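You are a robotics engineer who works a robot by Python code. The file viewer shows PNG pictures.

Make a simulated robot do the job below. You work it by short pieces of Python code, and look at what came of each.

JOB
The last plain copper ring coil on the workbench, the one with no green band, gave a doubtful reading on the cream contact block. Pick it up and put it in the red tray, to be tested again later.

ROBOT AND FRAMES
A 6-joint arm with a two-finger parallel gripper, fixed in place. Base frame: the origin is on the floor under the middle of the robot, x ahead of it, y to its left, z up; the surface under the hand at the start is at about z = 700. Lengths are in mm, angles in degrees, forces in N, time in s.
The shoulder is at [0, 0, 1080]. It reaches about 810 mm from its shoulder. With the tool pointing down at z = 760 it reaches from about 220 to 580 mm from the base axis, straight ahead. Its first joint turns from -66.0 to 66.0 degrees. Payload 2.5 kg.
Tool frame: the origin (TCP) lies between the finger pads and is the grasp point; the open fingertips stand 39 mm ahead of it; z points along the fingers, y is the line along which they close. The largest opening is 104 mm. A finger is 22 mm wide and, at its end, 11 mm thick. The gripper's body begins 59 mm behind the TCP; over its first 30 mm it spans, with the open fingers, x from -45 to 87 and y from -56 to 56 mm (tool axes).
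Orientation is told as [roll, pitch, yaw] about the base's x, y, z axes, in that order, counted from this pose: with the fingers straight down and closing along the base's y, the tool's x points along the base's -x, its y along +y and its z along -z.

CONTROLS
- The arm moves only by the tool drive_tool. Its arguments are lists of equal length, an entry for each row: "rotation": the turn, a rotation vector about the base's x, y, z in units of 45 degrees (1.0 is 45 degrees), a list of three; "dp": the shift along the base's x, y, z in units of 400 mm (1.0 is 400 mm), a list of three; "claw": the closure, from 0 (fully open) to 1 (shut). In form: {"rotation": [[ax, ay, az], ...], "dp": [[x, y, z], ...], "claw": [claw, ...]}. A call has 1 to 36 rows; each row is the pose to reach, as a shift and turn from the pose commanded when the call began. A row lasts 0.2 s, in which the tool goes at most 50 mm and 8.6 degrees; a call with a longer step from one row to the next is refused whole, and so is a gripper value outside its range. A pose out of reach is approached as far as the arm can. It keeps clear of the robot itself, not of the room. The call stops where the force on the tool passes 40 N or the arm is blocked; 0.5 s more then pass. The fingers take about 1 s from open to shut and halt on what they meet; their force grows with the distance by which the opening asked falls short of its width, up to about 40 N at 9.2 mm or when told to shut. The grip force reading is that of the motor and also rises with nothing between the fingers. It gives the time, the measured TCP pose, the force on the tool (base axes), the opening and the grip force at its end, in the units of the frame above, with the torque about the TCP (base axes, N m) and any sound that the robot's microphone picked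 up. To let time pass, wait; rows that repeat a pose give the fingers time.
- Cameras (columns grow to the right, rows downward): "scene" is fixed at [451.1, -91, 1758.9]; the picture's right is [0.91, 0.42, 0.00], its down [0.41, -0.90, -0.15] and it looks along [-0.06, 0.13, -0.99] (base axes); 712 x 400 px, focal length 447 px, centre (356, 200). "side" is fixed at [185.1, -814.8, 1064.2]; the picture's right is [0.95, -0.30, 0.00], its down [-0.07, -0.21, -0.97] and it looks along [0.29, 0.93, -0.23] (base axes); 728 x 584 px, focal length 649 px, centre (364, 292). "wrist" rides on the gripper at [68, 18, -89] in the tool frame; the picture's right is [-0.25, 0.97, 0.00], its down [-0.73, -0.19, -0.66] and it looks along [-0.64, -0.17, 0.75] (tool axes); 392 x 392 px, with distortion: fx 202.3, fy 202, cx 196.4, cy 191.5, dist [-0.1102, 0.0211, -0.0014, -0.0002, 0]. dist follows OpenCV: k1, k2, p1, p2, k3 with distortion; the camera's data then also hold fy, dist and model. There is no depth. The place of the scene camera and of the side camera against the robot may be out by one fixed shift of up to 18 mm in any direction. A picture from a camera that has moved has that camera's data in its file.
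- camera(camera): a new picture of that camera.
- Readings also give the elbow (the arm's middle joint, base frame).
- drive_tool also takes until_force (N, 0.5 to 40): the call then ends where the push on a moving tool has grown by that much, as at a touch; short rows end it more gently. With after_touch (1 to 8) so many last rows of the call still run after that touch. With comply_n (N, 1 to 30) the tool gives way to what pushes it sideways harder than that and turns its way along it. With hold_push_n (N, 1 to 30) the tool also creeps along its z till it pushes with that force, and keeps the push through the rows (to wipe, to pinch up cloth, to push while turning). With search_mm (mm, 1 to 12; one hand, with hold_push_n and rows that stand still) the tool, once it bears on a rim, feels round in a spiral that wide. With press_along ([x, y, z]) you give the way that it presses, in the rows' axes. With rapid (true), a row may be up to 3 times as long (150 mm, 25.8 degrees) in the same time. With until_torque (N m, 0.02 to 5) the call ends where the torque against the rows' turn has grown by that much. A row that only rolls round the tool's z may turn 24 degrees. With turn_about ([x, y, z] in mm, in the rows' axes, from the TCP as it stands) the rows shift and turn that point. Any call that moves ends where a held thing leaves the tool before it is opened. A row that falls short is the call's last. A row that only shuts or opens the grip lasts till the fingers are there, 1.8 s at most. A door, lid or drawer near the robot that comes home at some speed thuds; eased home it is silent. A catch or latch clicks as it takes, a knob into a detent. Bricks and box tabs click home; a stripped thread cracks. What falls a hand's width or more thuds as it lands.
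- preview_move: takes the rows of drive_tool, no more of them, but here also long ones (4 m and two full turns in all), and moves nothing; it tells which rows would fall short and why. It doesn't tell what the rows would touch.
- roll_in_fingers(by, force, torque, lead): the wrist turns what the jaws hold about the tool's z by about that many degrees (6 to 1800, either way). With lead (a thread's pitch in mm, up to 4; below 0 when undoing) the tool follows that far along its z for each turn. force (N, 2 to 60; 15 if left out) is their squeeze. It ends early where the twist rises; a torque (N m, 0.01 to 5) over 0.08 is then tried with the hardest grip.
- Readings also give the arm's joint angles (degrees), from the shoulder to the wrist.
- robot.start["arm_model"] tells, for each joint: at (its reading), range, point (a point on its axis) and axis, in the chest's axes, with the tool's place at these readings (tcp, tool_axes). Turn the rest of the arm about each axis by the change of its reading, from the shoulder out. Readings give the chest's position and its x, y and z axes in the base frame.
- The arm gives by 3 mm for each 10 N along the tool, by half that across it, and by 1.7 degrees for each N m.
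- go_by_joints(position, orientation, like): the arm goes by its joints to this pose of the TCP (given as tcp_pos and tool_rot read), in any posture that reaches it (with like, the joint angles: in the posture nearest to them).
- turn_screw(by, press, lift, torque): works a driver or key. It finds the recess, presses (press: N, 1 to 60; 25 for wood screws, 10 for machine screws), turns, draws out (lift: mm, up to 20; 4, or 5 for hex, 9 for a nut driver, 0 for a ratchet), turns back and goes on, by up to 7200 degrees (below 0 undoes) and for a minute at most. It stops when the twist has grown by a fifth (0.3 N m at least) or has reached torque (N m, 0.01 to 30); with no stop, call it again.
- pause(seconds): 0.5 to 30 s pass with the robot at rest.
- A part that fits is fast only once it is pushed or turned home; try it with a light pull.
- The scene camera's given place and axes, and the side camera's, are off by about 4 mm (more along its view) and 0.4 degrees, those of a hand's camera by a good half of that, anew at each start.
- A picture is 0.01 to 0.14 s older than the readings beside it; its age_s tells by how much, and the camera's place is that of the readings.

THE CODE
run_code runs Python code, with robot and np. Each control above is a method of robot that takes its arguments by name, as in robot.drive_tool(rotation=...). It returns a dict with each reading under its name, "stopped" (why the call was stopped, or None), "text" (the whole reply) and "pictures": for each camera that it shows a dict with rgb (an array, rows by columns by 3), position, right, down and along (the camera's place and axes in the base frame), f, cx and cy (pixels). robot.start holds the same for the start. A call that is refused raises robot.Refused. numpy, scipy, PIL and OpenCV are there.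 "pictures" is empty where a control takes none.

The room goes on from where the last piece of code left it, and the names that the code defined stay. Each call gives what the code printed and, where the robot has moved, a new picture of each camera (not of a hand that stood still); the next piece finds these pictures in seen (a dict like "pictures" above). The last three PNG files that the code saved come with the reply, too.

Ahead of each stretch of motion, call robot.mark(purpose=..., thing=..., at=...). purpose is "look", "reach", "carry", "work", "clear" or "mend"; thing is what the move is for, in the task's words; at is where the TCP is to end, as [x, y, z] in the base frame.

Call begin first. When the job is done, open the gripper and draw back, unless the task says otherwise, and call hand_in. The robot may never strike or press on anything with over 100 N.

Request:
begin()

```text
The code runs in /workdir/runs/start0.
time_s: 0.0
tcp_pos: [442.0, -87.1, 1017.2]
tool_rot: [0.0, -0.1, 0.0]
contact_force: [0.4, 0.9, 0.1]
torque: [0.01, 0.04, 0.0]
finger_gap: 103.9
finger_force: 0.0
joint angles: [11.3, 33.4, 0.0, 87.3, -19.0, 69.6, -30.5]
elbow: [201.0, -39.2, 1339.2]
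chest position: [-0.8, 1.0, 1079.9]
chest axes: [[1.0, 0.0004, 0.0], [-0.0004, 1.0, 0.0], [0.0, 0.0, 1.0]]
at 0 s; pictures: scene, wrist, side
```

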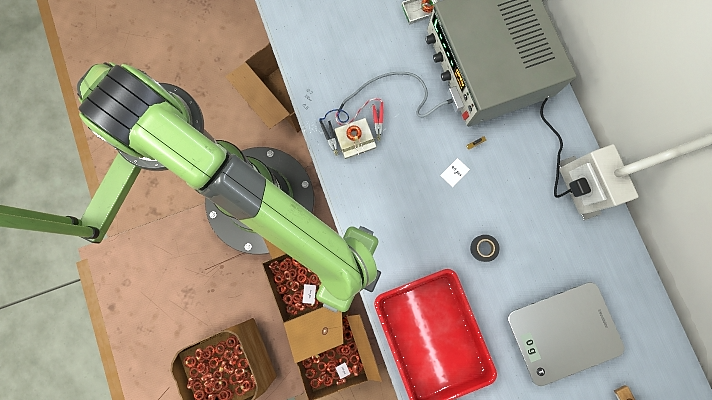

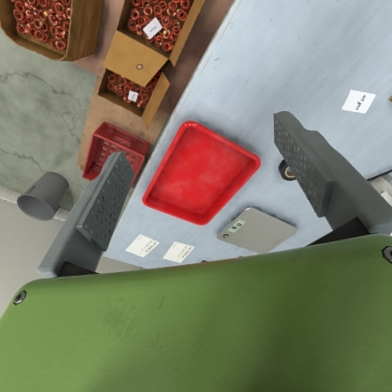

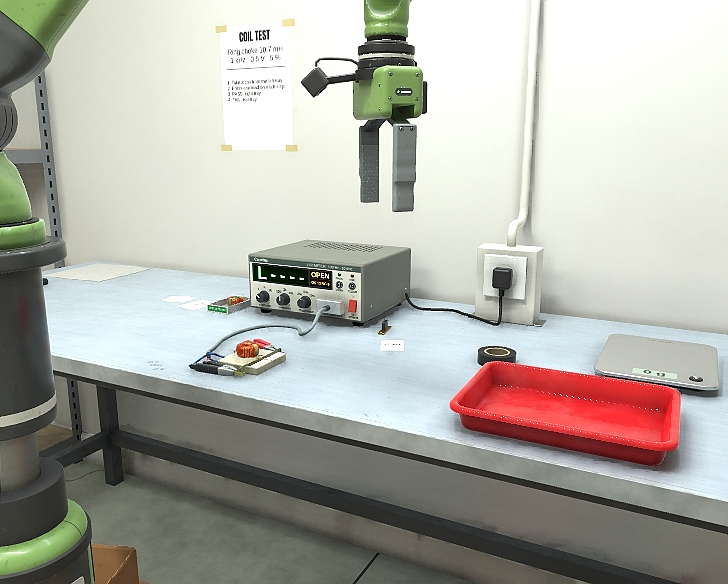

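```python
from PIL import Image
import cv2
S=robot.start
print(S.keys())
print(S['arm_model'])
P=S['pictures']
for k,v in P.items(): print(k,{a:(b if a!='rgb' else b.shape) for a,b in v.items()})
def crop(p,box,s,name):
    im=Image.fromarray(p['rgb']).crop(box)
    im=im.resize((im.width*s,im.height*s),Image.BICUBIC); im.save(name)
crop(P['scene'],(310,80,410,180),9,'a.png')
crop(P['side'],(180,310,310,390),8,'b.png')
crop(P['side'],(190,270,290,330),8,'c.png')
```

```text
dict_keys(['stopped', 'text', 'time_s', 'tcp_pos', 'tool_rot', 'contact_force', 'torque', 'finger_gap', 'finger_force', 'joint angles', 'elbow', 'chest position', 'chest axes', 'pictures', 'arm_model'])
{'at': [11.25, 33.42, 0.0, 87.3, -19.01, 69.56, -30.48], 'range': [[-64.0, 64.0], [-84.0, 118.0], [0.0, 0.0], [2.0, 147.0], [-164.0, 164.0], [-164.0, 164.0], [-172.0, 172.0]], 'point': [[0.0, 0.0, -115.0], [0.0, 0.0, 0.0], [53.5, -10.6, 82.6], [200.6, -39.9, 260.4], [287.2, -57.1, 239.8], [442.0, -87.9, 146.0], [442.1, -87.8, 82.0]], 'axis': [[0.0, 0.0, -1.0], [0.1951, 0.9808, 0.0], [0.0, 0.0, 0.0], [0.1951, 0.9808, 0.0], [0.8432, -0.1677, -0.5108], [0.4401, 0.7472, -0.498], [0.0018, 0.0018, -1.0]], 'slides': [False, False, False, False, False, False, False], 'tcp': [442.4, -87.5, -62.5], 'tool_axes': [[-1.0, -0.0001, -0.0018], [-0.0001, 1.0, 0.0018], [0.0018, 0.0018, -1.0]]}
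scene {'position': array([ 451.1,  -91. , 1758.9]), 'right': array([0.9081, 0.4187, 0.    ]), 'down': array([ 0.4142, -0.8985, -0.1456]), 'along': array([-0.061 ,  0.1322, -0.9893]), 'f': 446.9, 'cx': 356.0, 'cy': 200.0, 'age_s': 0.034, 'rgb': (400, 712, 3)}
wrist {'position': array([ 374.7,  -71.4, 1108.3]), 'right': array([0.2543, 0.9671, 0.0024]), 'down': array([ 0.7271, -0.1928,  0.6588]), 'along': array([ 0.6376, -0.1658, -0.7523]), 'f': 202.3, 'cx': 196.4, 'cy': 191.5, 'fy': 202.0, 'dist': array([-0.1102,  0.0211, -0.0014, -0.0002,  0.    ]), 'model': 'radial', 'age_s': 0.04, 'rgb': (392, 392, 3)}
side {'position': array([ 185.1, -814.8, 1064.2]), 'right': array([ 0.9535, -0.3012,  0.    ]), 'down': array([-0.0679, -0.215 , -0.9742]), 'along': array([ 0.2935,  0.929 , -0.2255]), 'f': 649.0, 'cx': 364.0, 'cy': 292.0, 'age_s': 0.051, 'rgb': (584, 728, 3)}
at 0 s; pictures: a.png, b.png, c.png
```

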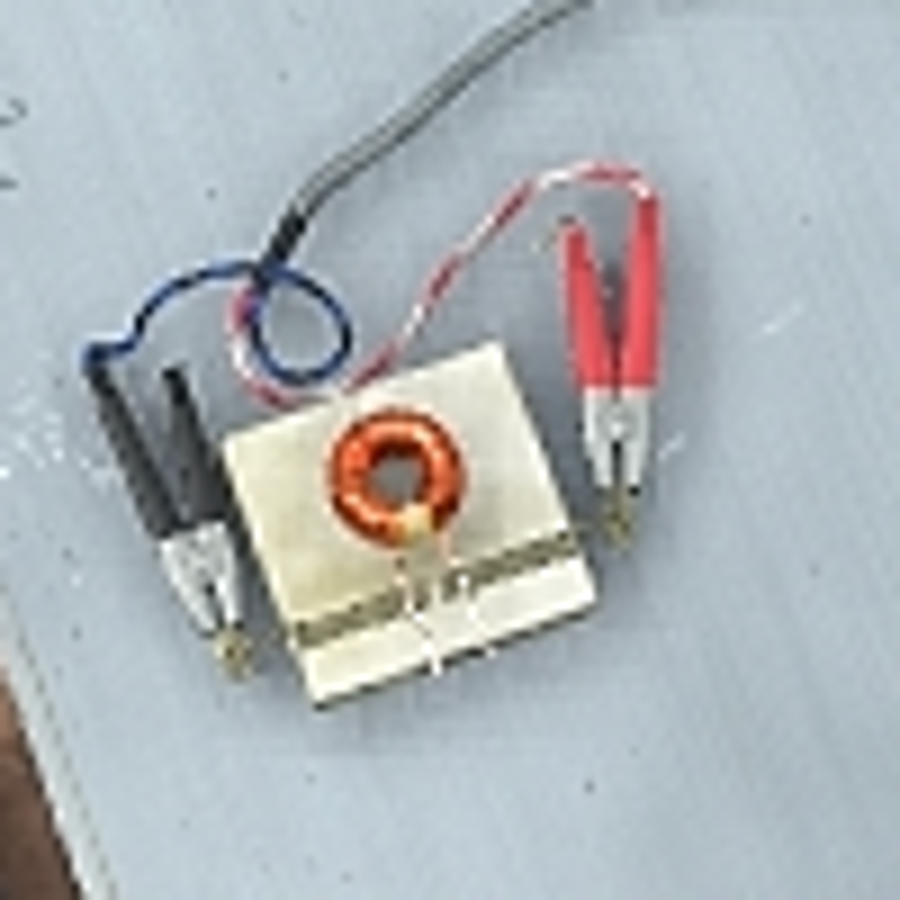

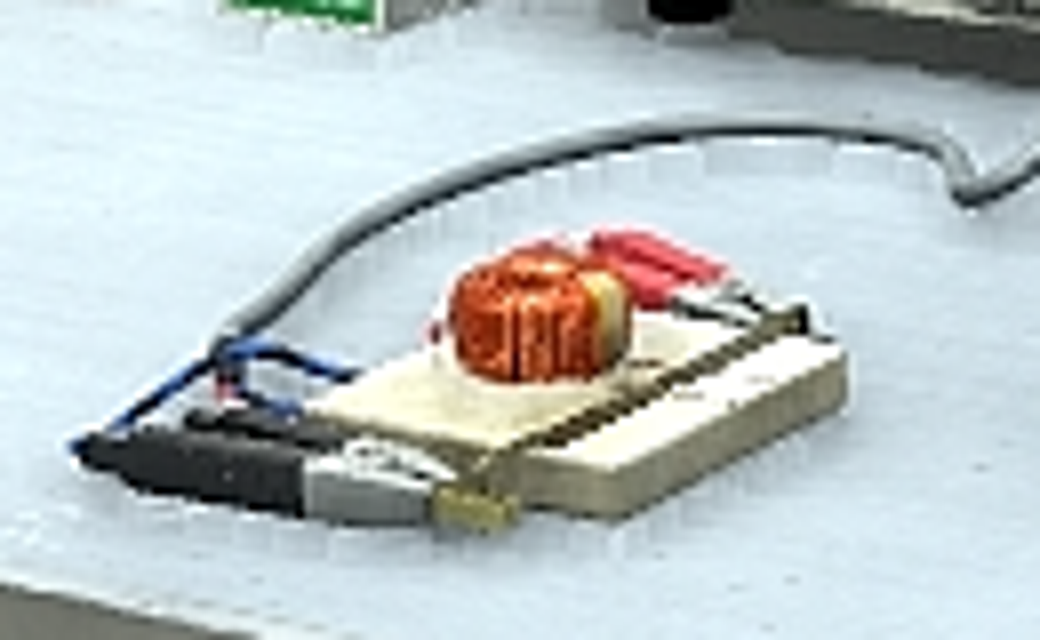

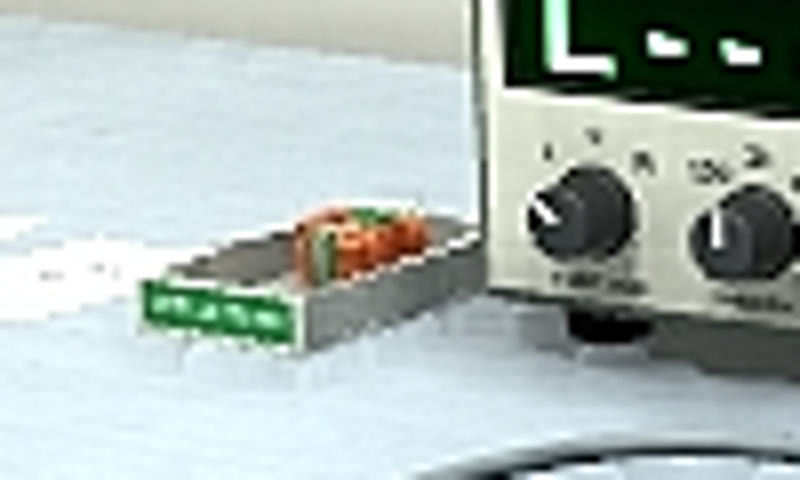

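```python
def ray(p,u,v):
    if 'dist' in p:
        K=np.array([[p['f'],0,p['cx']],[0,p['fy'],p['cy']],[0,0,1]])
        x,y=cv2.undistortPoints(np.array([[[u,v]]],float),K,np.array(p['dist']))[0,0]
    else:
        x,y=(u-p['cx'])/p['f'],(v-p['cy'])/p['f']
    d=x*np.array(p['right'])+y*np.array(p['down'])+np.array(p['along'])
    return np.array(p['position'],float),d/np.linalg.norm(d)
def atz(p,u,v,z):
    o,d=ray(p,u,v); return o+d*(z-o[2])/d[2]
def tri(*rs):
    A=np.zeros((3,3));b=np.zeros(3)
    for o,d in rs:
        M=np.eye(3)-np.outer(d,d);A+=M;b+=M@o
    x=np.linalg.solve(A,b)
    return x.round(1),[round(float(np.linalg.norm(np.cross(x-o,d))),1) for o,d in rs]
def proj(p,X):
    X=np.atleast_2d(X)-p['position']
    c=np.stack([X@p['right'],X@p['down'],X@p['along']],1)
    if 'dist' in p:
        K=np.array([[p['f'],0,p['cx']],[0,p['fy'],p['cy']],[0,0,1]])
        return cv2.projectPoints(c,np.zeros(3),np.zeros(3),K,np.array(p['dist']))[0][:,0]
    return c[:,:2]/c[:,2:]*p['f']+[p['cx'],p['cy']]
sc,sd,wr=P['scene'],P['side'],P['wrist']
A=lambda x,y:ray(sc,310+x/9,80+y/9)
B=lambda x,y:ray(sd,180+x/8,310+y/8)
print('coil top',tri(A(398,476),B(540,275)))
print('block near corner',tri(A(315,703),B(610,470)))
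print('block right corner',tri(A(597,603),B(845,345)))
print('block left corner',tri(A(224,440),B(305,408)))
crop(sc,(360,255,510,400),6,'a.png')
crop(sd,(435,340,700,480),4,'b.png')
crop(wr,(130,105,280,240),6,'c.png')
```

```text
coil top (array([312.4, 188. , 747. ]), [6.1, 6.1])
block near corner (array([316.3, 128.4, 725.9]), [5.5, 5.5])
block right corner (array([372.5, 183.9, 727.8]), [5.7, 5.7])
block left corner (array([264.1, 183.2, 725.6]), [5.4, 5.4])
at 0 s; pictures: a.png, b.png, c.png
```

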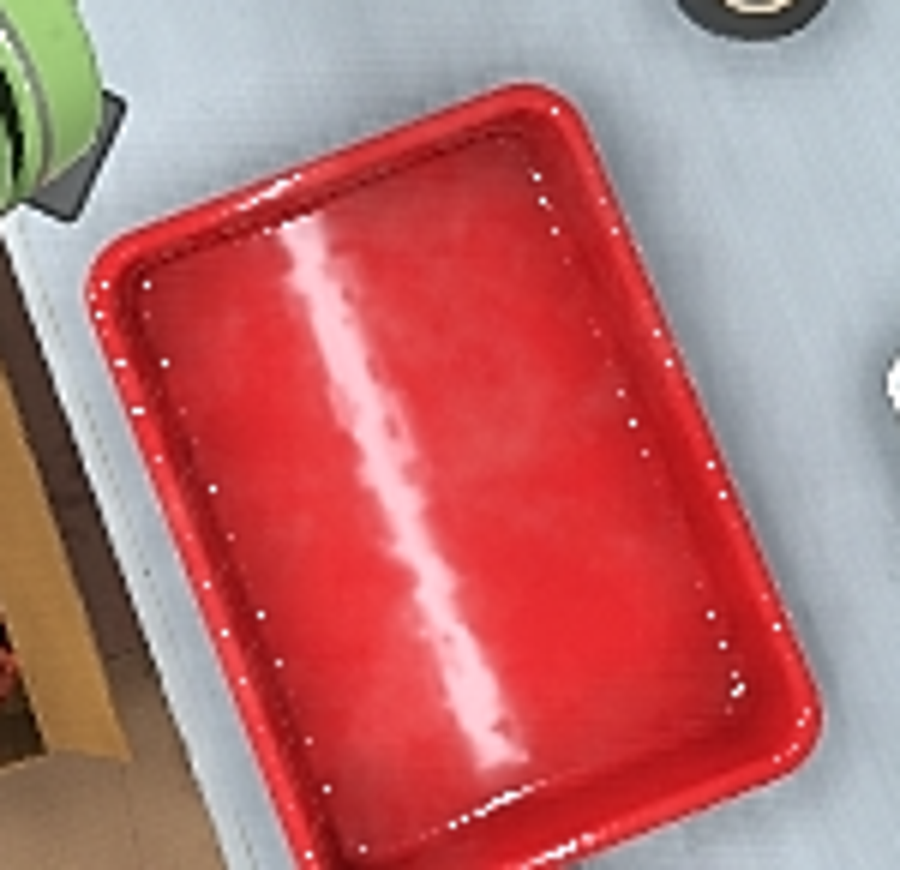

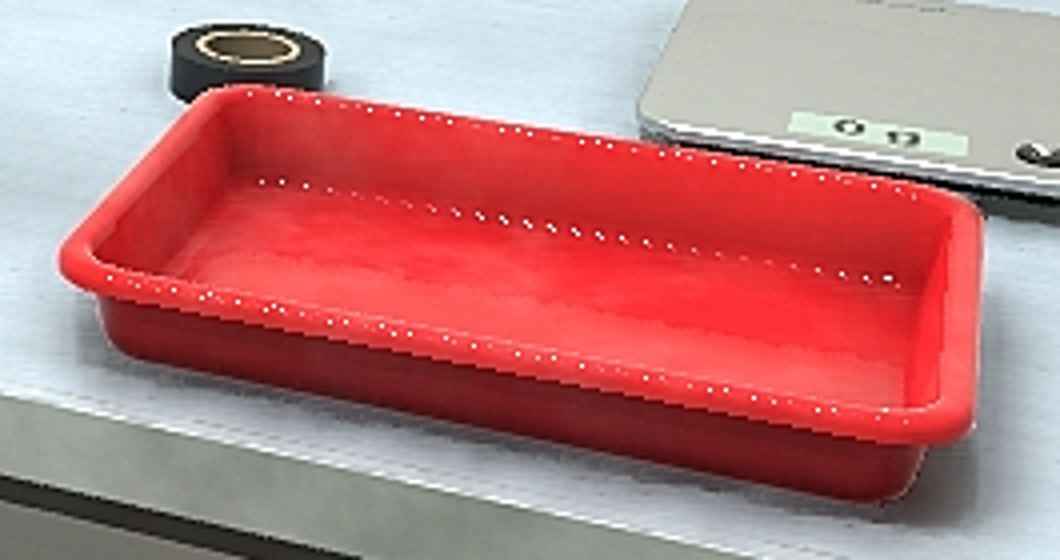

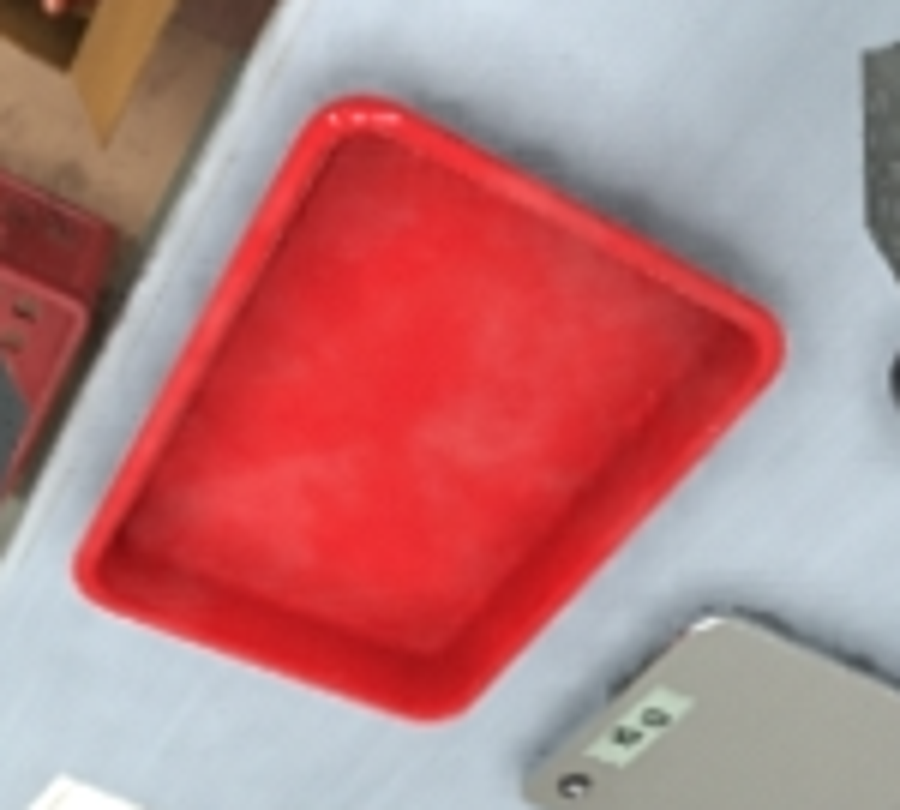

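```python
A2=lambda x,y:ray(sc,360+x/6,255+y/6)
B2=lambda x,y:ray(sd,435+x/4,340+y/4)
C2=lambda x,y:ray(wr,130+x/6,105+y/6)
for n,a,b,c in [('c1',(100,262),(70,258),(345,105)),('c2',(555,95),(225,92),(778,345)),('c3',(810,745),(972,200),(440,712))]:
    print(n,tri(A2(*a),B2(*b)),tri(A2(*a),C2(*c)),tri(B2(*b),C2(*c)))
print('c4',tri(B2(955,430),C2(85,590)))
print('label',tri(ray(sc,455,173),ray(sd,392,345.5)),tri(ray(sc,455,173),ray(wr,358.5,101)),tri(ray(sd,392,345.5),ray(wr,358.5,101)))
tips=np.array([[442+dx,-87.1+dy,1017.2-39] for dy in(-63,-52,52,63) for dx in (-11,11)])
print(proj(sd,tips))
im=Image.fromarray(sd['rgb']).crop((340,110,440,225)).resize((800,920),Image.BICUBIC)
a=np.array(im)
for u,v in proj(sd,tips): cv2.circle(a,(int((u-340)*8),int((v-110)*8)),4,(255,0,0),-1)
Image.fromarray(a).save('a.png')
crop(sd,(205,10,310,160),6,'b.png')
crop(wr,(0,0,392,392),3,'c.png')
```

```text
c1 (array([ 518.7, -135.5,  748.8]), [4.4, 4.4]) (array([ 527.3, -134.5,  705.7]), [4.9, 4.9]) (array([ 516.6, -125. ,  743.8]), [2.4, 2.4])
c2 (array([644.8,  -7.6, 747.3]), [7.6, 7.6]) (array([655. ,  -1.8, 722.6]), [7.3, 7.3]) (array([639.9,   1. , 743.6]), [1.2, 1.2])
c3 (array([ 819.6, -182. ,  750.4]), [5.2, 5.2]) (array([ 839.8, -180. ,  712.5]), [8.8, 8.8]) (array([ 821.2, -167.7,  738.5]), [7.0, 7.0])
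c4 (array([ 698.7, -296.6,  737.8]), [4.0, 4.0])
label (array([567.2, 208.6, 715.1]), [6.8, 6.8]) (array([568.3, 213. , 709.3]), [7.9, 7.9]) (array([561.5, 215.5, 713.3]), [0.9, 0.9])
[[395.35574584 222.59789632]
 [414.09940072 221.86927794]
 [391.9208429  221.45000748]
 [410.43113511 220.74186135]
 [363.69774272 212.01830531]
 [380.25493888 211.46741182]
 [361.09864675 211.1497296 ]
 [377.47277909 210.61233385]]
at 0 s; pictures: a.png, b.png, c.png
```

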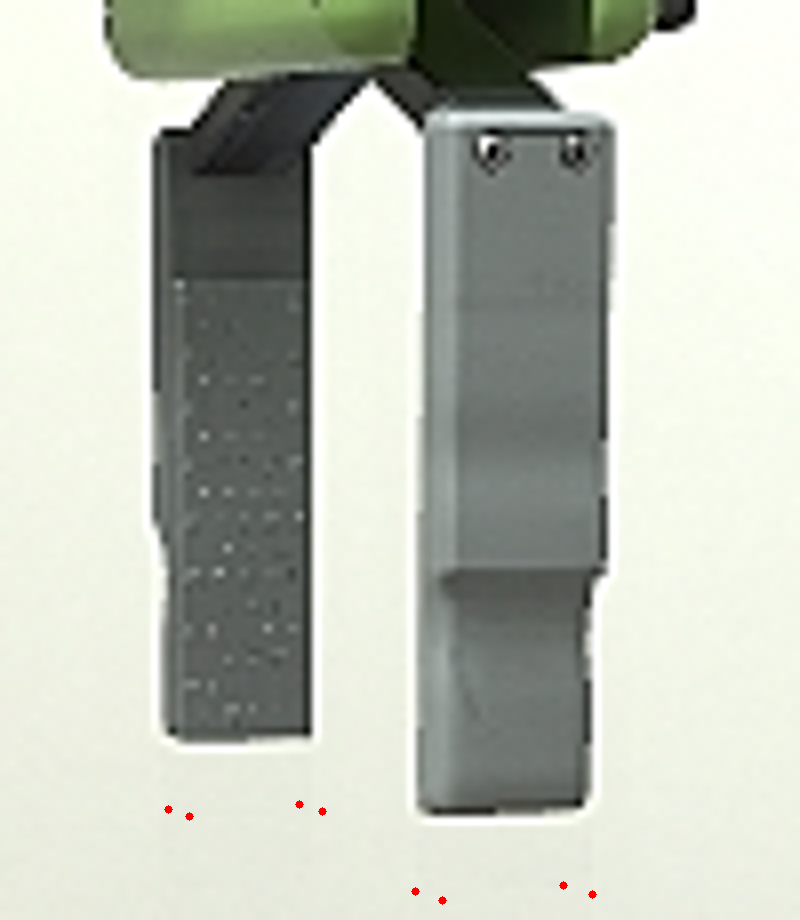

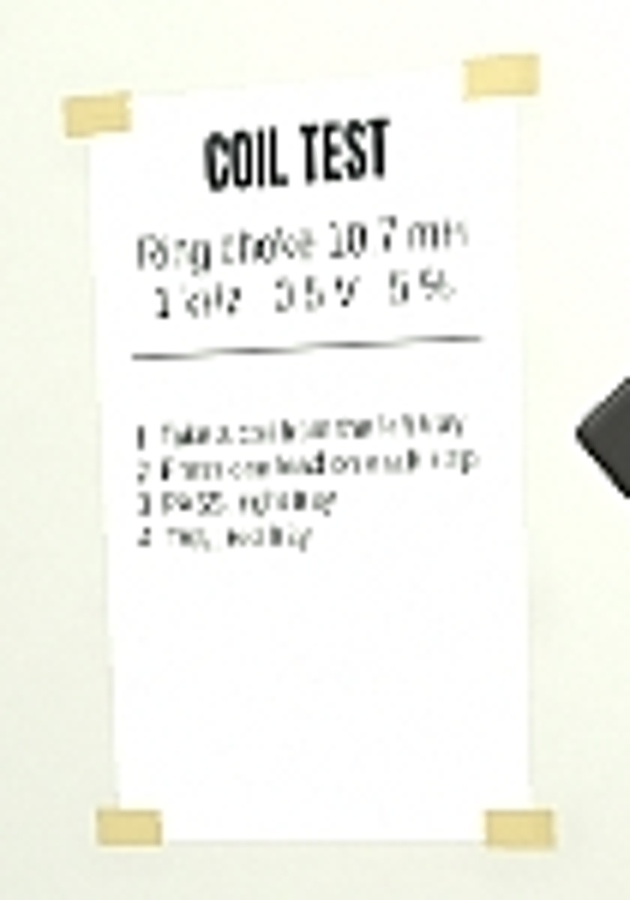

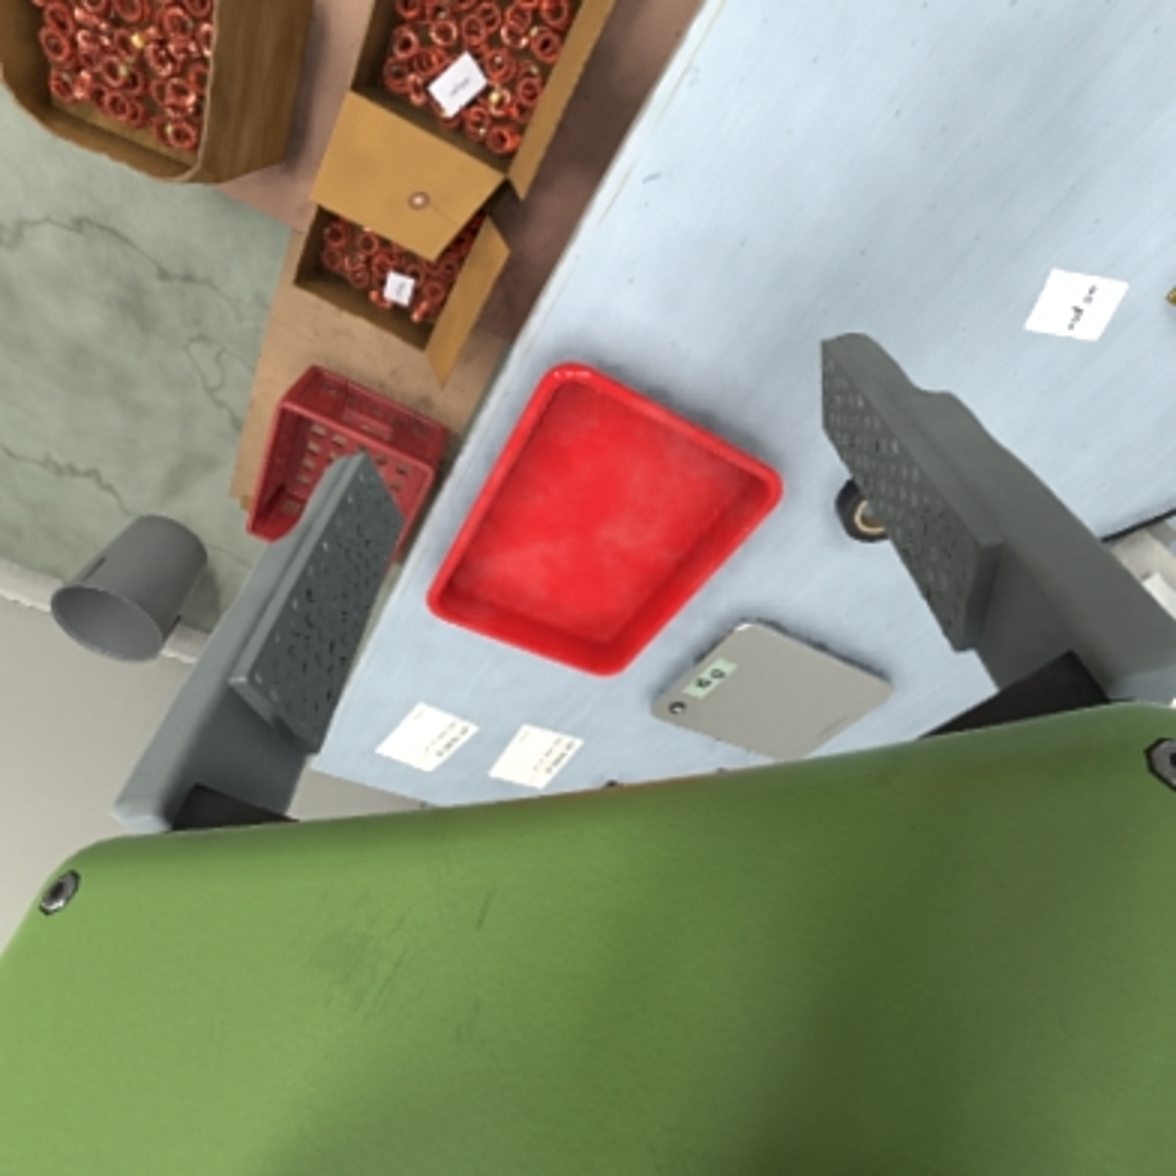

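```python
from scipy.spatial.transform import Rotation as Ro, Slerp
R0=np.diag([-1.,1,-1])
def E(r): return Ro.from_euler('xyz',r,degrees=True)
cur_p=np.array(S['tcp_pos'],float); cur_R=E(S['tool_rot'])
def rows(poses,claws):
    return dict(rotation=[((R*cur_R.inv()).as_rotvec(degrees=True)/45).tolist() for p,R in poses],
                dp=[((np.array(p)-cur_p)/400).tolist() for p,R in poses],claw=list(map(float,claws)))
for pit in(-15,-20,-25):
  for xy in [(620,-140),(645,-148),(668,-152)]:
    r=robot.preview_move(**rows([((298,208,765),E([0,pit,-47])),((xy[0]-18,xy[1]+4,850),E([0,pit,-14])),((xy[0]-18,xy[1]+4,755),E([0,pit,-14]))],[.4]*3))
    print(pit,xy,r['text'])
print(atz(sc,310+398/9,80+476/9,747),atz(sc,310+437/9,80+668/9,728),atz(sc,310+492/9,80+652/9,728),atz(sc,310+417/9,80+522/9,747))
```

```text
-15 (620, -140) every row is in reach
-15 (645, -148) every row is in reach
-15 (668, -152) would fall short: row 2, 3 (row 2: the arm is stretched; short by 14.0 mm and 1.0 degrees; no clear posture reaches the last pose from here; it does with the tool turned by [-7.0, -29.0, 0.0] degrees about the base axes)
-20 (620, -140) every row is in reach
-20 (645, -148) every row is in reach
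-20 (668, -152) would fall short: row 3 (row 3: the arm is stretched; short by 25.0 mm and 0.0 degrees; no clear posture reaches the last pose from here; it does with the tool turned by [-7.0, -29.0, 0.0] degrees about the base axes)
-25 (620, -140) every row is in reach
-25 (645, -148) every row is in reach
-25 (668, -152) every row is in reach
[318.45849867 186.66348291 747.        ] [347.1670493  148.77591474 728.        ] [358.50674429 158.76350998 728.        ] [328.11198356 177.52181876 747.        ]
at 0 s; pictures: scene, wrist, side
```

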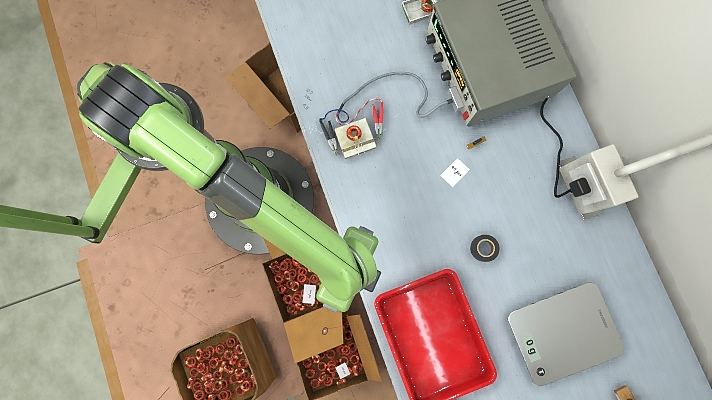

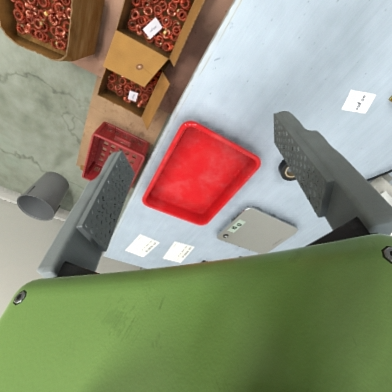

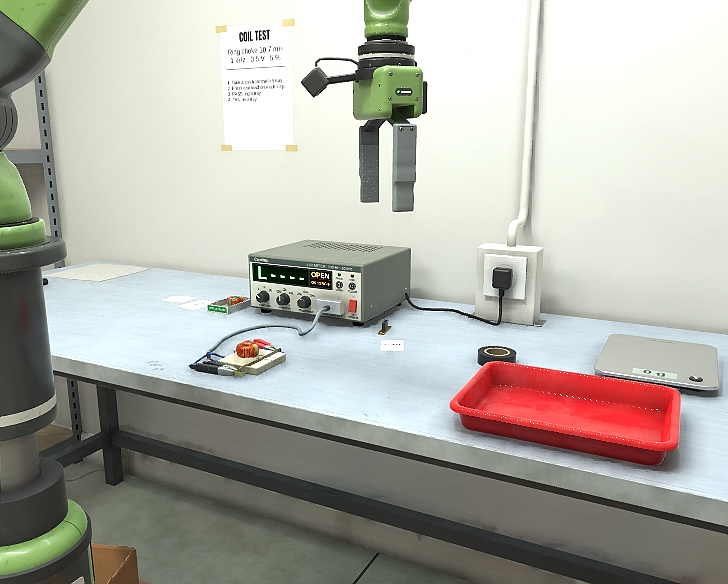

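```python
cur_c=0.0
def show(r): print({k:r[k] for k in r if k not in('pictures','text','chest position','chest axes')})
def drive(poses,claws,**kw):
    global cur_p,cur_R,cur_c
    r=robot.drive_tool(**rows(poses,claws),**kw)
    if r['stopped']: cur_p=np.array(r['tcp_pos'],float);cur_R=E(r['tool_rot'])
    else: cur_p=np.array(poses[-1][0],float);cur_R=poses[-1][1]
    cur_c=claws[-1]
    print(r['text']); return r
def line(p,R,c,n):
    t=np.arange(1,n+1)/n; s=3*t**2-2*t**3
    sl=Slerp([0,1],Ro.concatenate([cur_R,R]))
    return [(cur_p+(np.array(p)-cur_p)*k,sl(min(k,1))) for k in s],[cur_c+(c-cur_c)*k for k in s]
Rg=E([0,-15,-45]); zg=Rg.apply([0,0,-1])
pre=np.array([309,193,725])-125*zg
ps,cs=line(pre,Rg,0.42,13)
print(pre,robot.preview_move(**rows(ps,cs))['text'])
robot.mark(purpose='reach',thing='plain copper ring coil',at=pre.round(1).tolist())
r1=drive(ps,cs)
```

```text
[286.12341226 215.87658774 845.74072829] every row is in reach
time_s: 3.0
tcp_pos: [286.4, 215.9, 845.8]
tool_rot: [0.1, -15.1, -45.1]
contact_force: [0.3, -0.4, -0.1]
torque: [0.02, -0.01, 0.03]
finger_gap: 60.4
finger_force: 0.0
joint angles: [-45.7, 44.3, 0.0, 118.5, -48.8, 26.5, 123.8]
elbow: [172.5, 179.3, 1296.9]
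joints allow a turn about the tool's z of: [50.0, -290.0]
chest position: [-0.8, 1.0, 1079.9]
chest axes: [[1.0, 0.0, 0.0], [0.0, 1.0, 0.0], [0.0, 0.0, 1.0]]
at 3 s; pictures: scene, wrist, side
```

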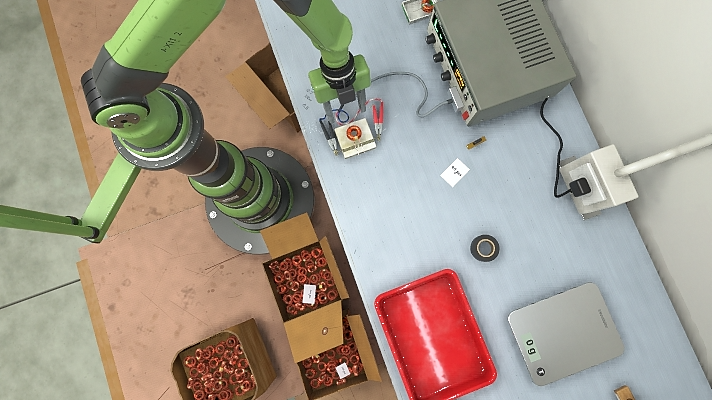

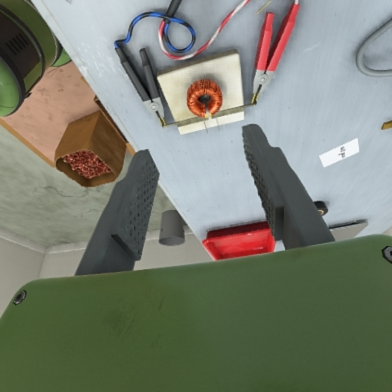

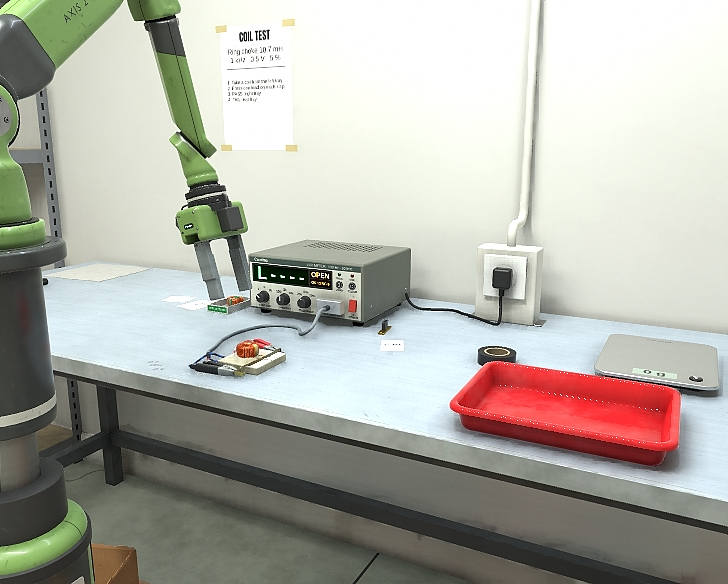

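```python
P1=dict(seen); w1,sd1,sc1=P1['wrist'],P1['side'],P1['scene']
def toolpts(r,pts): return np.array(r['tcp_pos'])+E(r['tool_rot']).apply(np.array(pts,float)@R0)
def over(p,box,s,pts,name):
    im=Image.fromarray(p['rgb']).crop(box); a=np.array(im.resize((im.width*s,im.height*s),Image.BICUBIC))
    for u,v in proj(p,pts): cv2.circle(a,(int((u-box[0])*s),int((v-box[1])*s)),3,(255,0,255),-1)
    Image.fromarray(a).save(name)
tp=toolpts(r1,[[x,y,39] for x in(-11,11) for y in(-30.2,30.2)])
over(w1,(125,40,285,190),7,tp,'a.png')
over(sd1,(180,230,300,385),7,tp,'b.png')
over(sc1,(305,70,405,170),10,tp,'c.png')
print(atz(w1,204.5,97,734))
```

```text
[307.89152253 208.10223484 734.        ]
at 3 s; pictures: a.png, b.png, c.png
```

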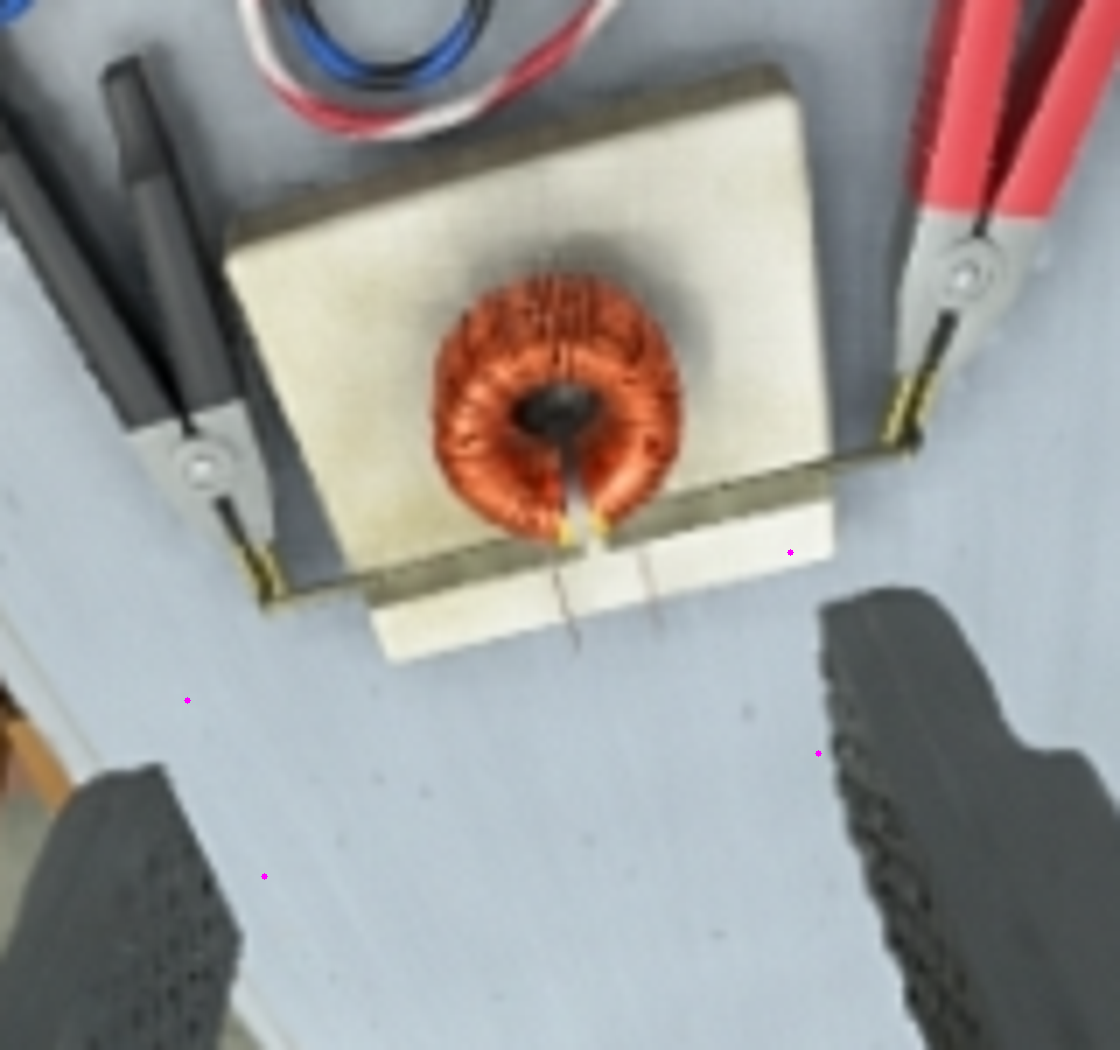

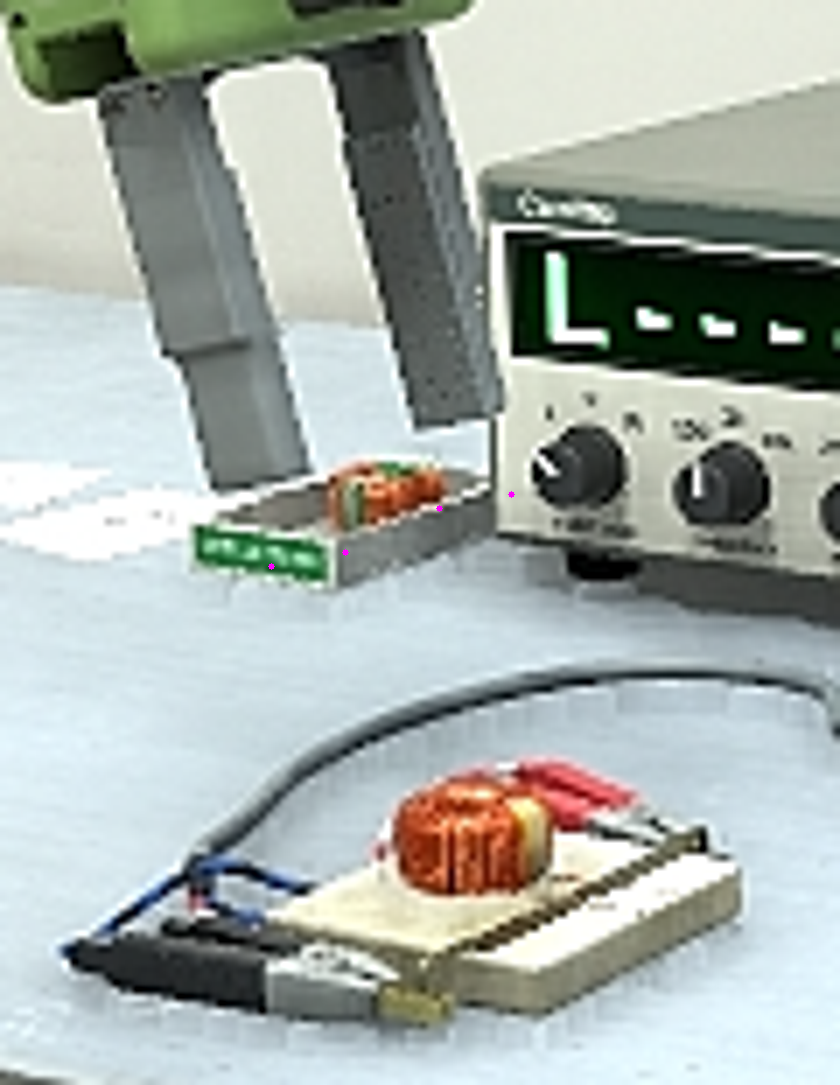

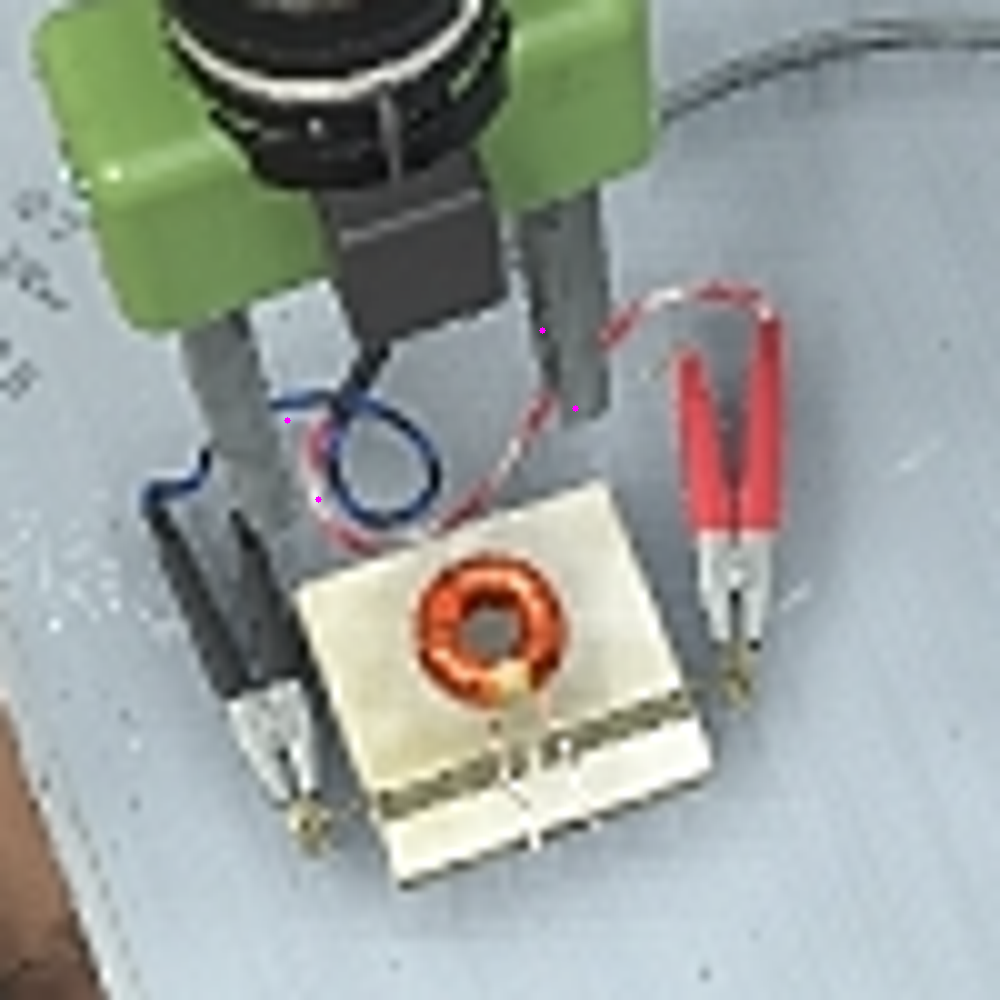

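```python
def toolray(r,p,u,v):
    o,d=ray(p,u,v); Ri=E(r['tool_rot']).inv()
    return Ri.apply(o-np.array(r['tcp_pos']))@R0, Ri.apply(d)@R0
def aty(od,y): o,d=od; return (o+d*(y-o[1])/d[1]).round(1)
def atx(od,x): o,d=od; return (o+d*(x-o[0])/d[0]).round(1)
print(toolray(r1,w1,196.4,191.5),toolray(S,wr,196.4,191.5))
for (x,y),Y,X in [((162,765),-30.2,11),((242,937),-30.2,-11),((820,605),30.2,11),((845,810),30.2,-11)]:
    od=toolray(r1,w1,125+x/7,40+y/7); print(aty(od,Y),atx(od,X))
for (x,y),Y,X in [((364,452),-52,11),((405,518),-52,-11),((822,341),52,11),((824,428),52,-11)]:
    od=toolray(S,wr,x/3,y/3); print(aty(od,Y),atx(od,X))
W=lambda x,y:ray(w1,125+x/7,40+y/7)
for n,w,a,b in [('coil',(558,440),(398,476),(540,272)),('near',(392,662),(315,703),(610,470)),('right',(835,555),(597,603),(845,345)),('left',(226,260),(224,440),(305,408))]:
    print(n,'w+side',tri(W(*w),B(*b)),'w+scene',tri(W(*w),A(*a)))
print('label w-w',tri(ray(wr,358.5,101.5),ray(w1,339.5,152.5)))
for z in(705,710,715,720,725):
    c=[atz(w1,125+x/7,40+y/7,z) for x,y in[(392,662),(835,555),(797,92),(226,260)]]
    print(z,[round(np.linalg.norm(c[i]-c[i-1]),1) for i in range(4)],np.mean(c,0).round(1))
c=[atz(sc,310+x/9,80+y/9,720) for x,y in[(315,703),(597,603),(497,343),(224,440)]]
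print([round(np.linalg.norm(c[i]-c[i-1]),1) for i in range(4)],np.mean(c,0))
over(wr,(60,80,340,260),4,toolpts(S,[[x,y,39] for x in(-11,11) for y in(-52,52)]),'a.png')
crop(w1,(0,0,392,280),3,'b.png')
```

```text
(array([ 65.96898729,  16.90524081, -90.27378107]), array([-0.63623691, -0.16897276,  0.75276211])) (array([ 67.14089808,  15.7       , -91.21732185]), array([-0.6362928 , -0.16580177,  0.7534197 ]))
[ 11.2 -30.2  25.6] [ 11.  -30.3  26. ]
[ -9.3 -30.2  25.6] [-11.  -31.3  28.2]
[13.4 30.2 21.4] [11.  30.8 26.5]
[-7.4 30.2 22.2] [-11.   30.8  27.7]
[ 13.4 -52.   31.2] [ 11.  -55.1  36.7]
[ -7.5 -52.   33.1] [-11.  -55.2  39. ]
[11.9 52.  34. ] [11.  52.6 36. ]
[-9.3 52.  34.3] [-11.   52.8  37.1]
coil w+side (array([308.3, 207. , 742.9]), [0.5, 0.5]) w+scene (array([316.1, 195.1, 719.6]), [1.6, 1.6])
near w+side (array([313.8, 146.9, 720.8]), [0.5, 0.5]) w+scene (array([320.2, 132.8, 702.8]), [1.5, 1.5])
right w+side (array([369.1, 201.6, 722.4]), [1.2, 1.2]) w+scene (array([378.4, 191.2, 703.1]), [3.0, 3.0])
left w+side (array([261.1, 199.1, 721.7]), [1.1, 1.1]) w+scene (array([265.1, 188.9, 700.2]), [0.0, 0.0])
label w-w (array([567.4, 224.7, 701.1]), [0.1, 0.1])
705 [np.float64(79.3), np.float64(83.1), np.float64(79.9), np.float64(83.8)] [322.  192.8 705. ]
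710 [np.float64(77.5), np.float64(81.2), np.float64(78.0), np.float64(81.8)] [319.9 195.1 710. ]
715 [np.float64(75.6), np.float64(79.2), np.float64(76.1), np.float64(79.9)] [317.9 197.4 715. ]
720 [np.float64(73.7), np.float64(77.2), np.float64(74.2), np.float64(77.9)] [315.9 199.7 720. ]
725 [np.float64(71.8), np.float64(75.2), np.float64(72.3), np.float64(75.9)] [313.9 202.  725. ]
[np.float64(76.1), np.float64(79.6), np.float64(76.5), np.float64(77.9)] [322.66265104 183.83230029 720.        ]
at 3 s; pictures: a.png, b.png
```

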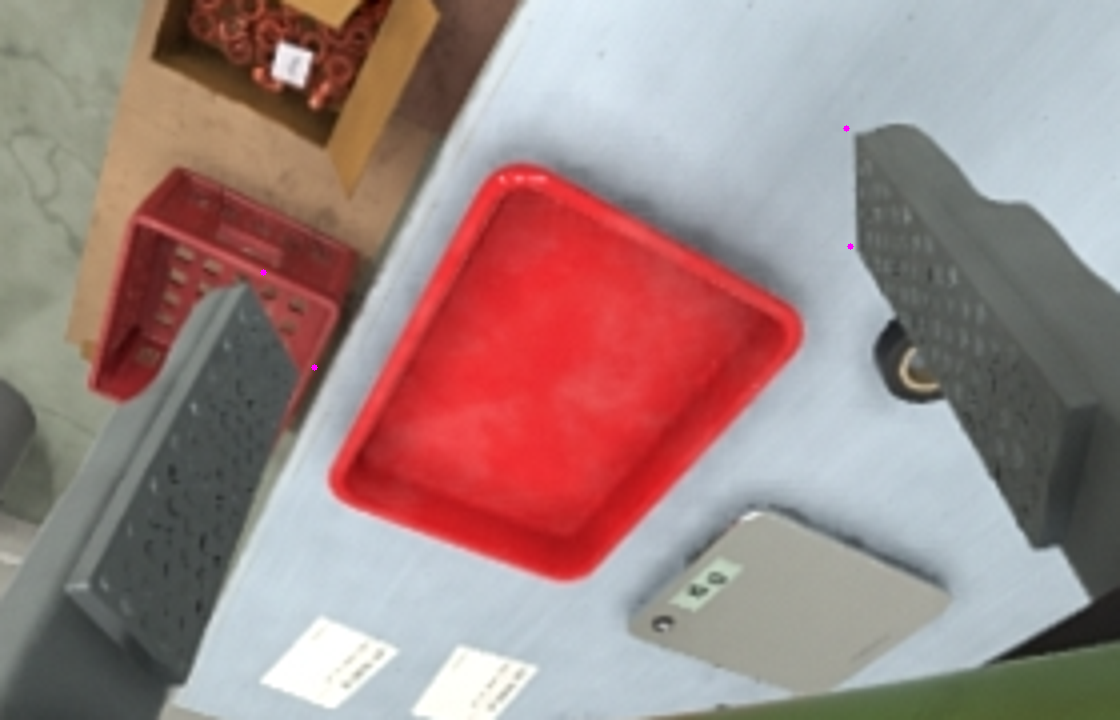

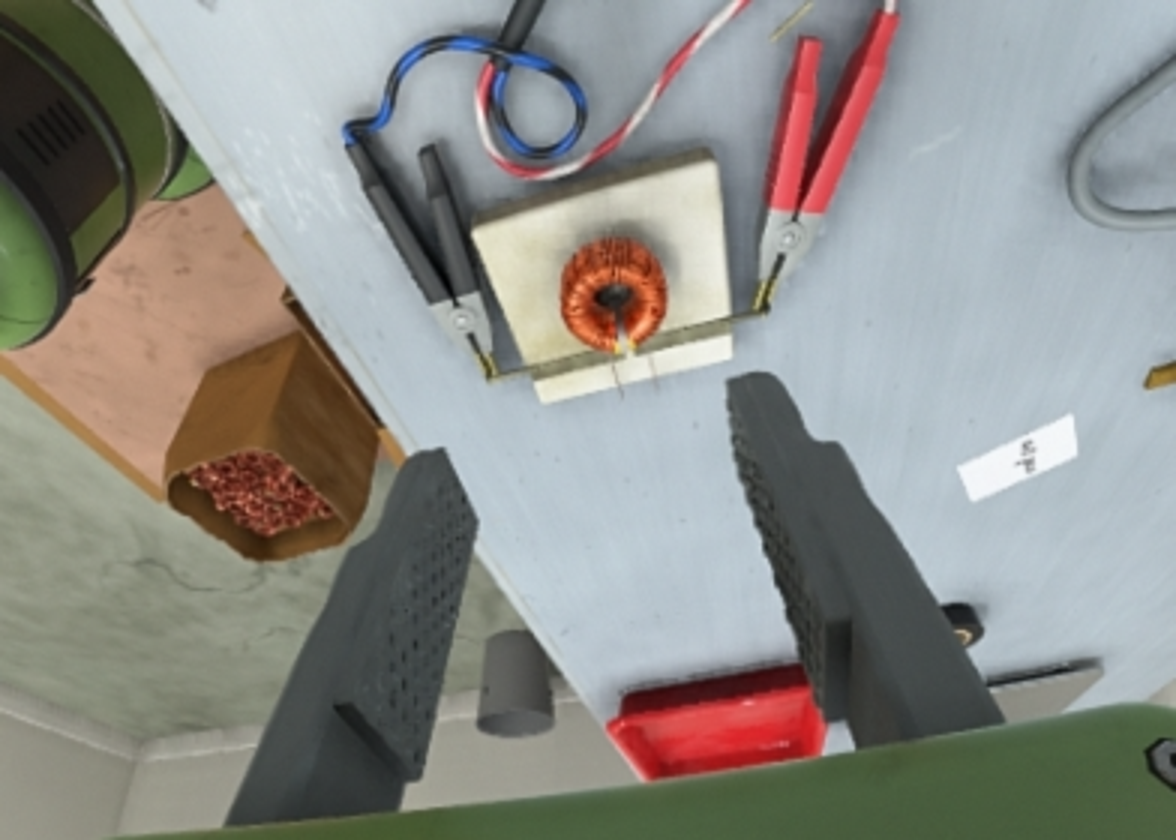

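```python
from scipy.optimize import least_squares
a_=lambda x,y:('sc',310+x/9,80+y/9); b_=lambda x,y:('sd',180+x/8,310+y/8); w_=lambda x,y:('w1',125+x/7,40+y/7)
a2=lambda x,y:('sc',360+x/6,255+y/6); b2=lambda x,y:('sd',435+x/4,340+y/4); c2=lambda x,y:('w0',130+x/6,105+y/6)
obs={'coil':[w_(558,440),a_(398,476),b_(540,272)],'near':[w_(392,662),a_(315,703),b_(610,470)],
'right':[w_(835,555),a_(597,603),b_(845,345)],'left':[w_(226,260),a_(224,440),b_(305,408)],'far':[w_(797,92),a_(497,343)],
'label':[('w0',358.8,101.5),('w1',339.5,152.5),('sc',455,173),('sd',392,345.5)],
't1':[a2(100,262),b2(70,258),c2(345,105)],'t2':[a2(555,95),b2(225,92),c2(778,345)],'t3':[a2(810,745),b2(972,200),c2(440,712)]}
names=list(obs); cams={'sc':sc,'sd':sd,'w0':wr,'w1':w1}; rd={'w0':S,'w1':r1}
def cam(k,x):
    p=dict(cams[k])
    if k=='sc': dp=x[0:3]+x[3:6]; dr=x[6:9]
    elif k=='sd': dp=x[0:3]+x[9:12]; dr=x[12:15]
    else: Rr=E(rd[k]['tool_rot']); dp=Rr.apply(x[15:18]); dr=Rr.apply(x[18:21])
    Q=Ro.from_rotvec(dr,degrees=True); p['position']=p['position']+dp
    for a in('right','down','along'): p[a]=Q.apply(p[a])
    return p
def res(x):
    C={k:cam(k,x) for k in cams}; tz=x[21]
    o=[x[0:3]/10,x[3:6]/3,x[6:9]/.3,x[9:12]/3,x[12:15]/.3,x[15:18]/1.5,x[18:21]/.2]
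    for i,n in enumerate(names):
        for k,u,v in obs[n]: o.append((proj(C[k],x[22+3*i:25+3*i])[0]-[u,v])/(2 if n[0]=='t' else .7))
    F=[(S,'w0',[11,-52,39],364/3,452/3),(S,'w0',[-11,-52,39],135,518/3),(S,'w0',[11,52,39],274,341/3),(S,'w0',[-11,52,39],824/3,428/3),
       (S,'sd',[-11,52,39],340+313/8,110+738/8),(S,'sd',[11,-52,39],340+418/8,110+808/8)]
    F+=[(r1,'w1',t,*w_(*q)[1:]) for t,q in[([11,-30.2,tz],(162,765)),([-11,-30.2,tz],(242,937)),([11,30.2,tz],(820,605))]]
    F+=[(r1,'sd',[11,30.2,tz],180+417/7,230+428/7),(r1,'sd',[-11,-30.2,tz],180+313/7,230+474/7),
        (r1,'sc',[-11,30.2,tz],305+56.5,70+42.5),(r1,'sc',[-11,-30.2,tz],305+29.8,70+52.2)]
    for r,k,t,u,v in F: o.append((proj(C[k],toolpts(r,[t]))[0]-[u,v])/1.0)
    return np.concatenate(o)
x0=np.concatenate([np.zeros(21),[29]]+[tri(*[ray(cams[k],u,v) for k,u,v in obs[n]])[0] for n in names])
sol=least_squares(res,x0); X=sol.x; sg=np.sqrt(np.diag(np.linalg.inv(sol.jac.T@sol.jac)))
print(sol.cost,X[:22].round(2))
PT={n:X[22+3*i:25+3*i] for i,n in enumerate(names)}
for i,n in enumerate(names): print(n,PT[n].round(1),sg[22+3*i:25+3*i].round(1))
cw=cam('w1',X)
l,r_=atz(cw,*w_(433,425)[1:],730),atz(cw,*w_(683,410)[1:],730); print(l,r_,np.linalg.norm(l-r_),(l+r_)/2)
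```

```text
19.89968741272888 [-2.500e-01  1.053e+01 -1.143e+01 -8.700e-01  1.000e+00 -9.000e-01
  2.100e-01  1.900e-01  1.700e-01  8.500e-01 -5.000e-02 -1.300e-01
 -4.000e-02  1.100e-01 -2.800e-01  8.000e-01  2.000e-02 -4.030e+00
  4.000e-02 -9.000e-02  4.000e-02  2.940e+01]
coil [311.9 203.1 734.1] [0.8 0.9 1.3]
near [316.9 142.6 713.4] [0.8 1.1 1.3]
right [372.5 198.4 714.4] [0.9 0.9 1.3]
left [264.3 195.8 714.1] [0.7 0.9 1.4]
far [319.2 252.  715.2] [1.2 0.8 2.9]
label [567.7 223.9 699.7] [1.2 1.2 1.4]
t1 [ 518.4 -123.6  735. ] [2.4 2.8 3.1]
t2 [644.5   4.8 732.8] [3.1 3.4 3.7]
t3 [ 821.6 -168.3  733. ] [3.9 3.4 3.6]
[296.61764479 194.92067723 730.        ] [326.19851885 213.7738144  730.        ] 35.07804001402346 [311.40808182 204.34724581 730.        ]
at 3 s; pictures: none, as the robot has not moved
```

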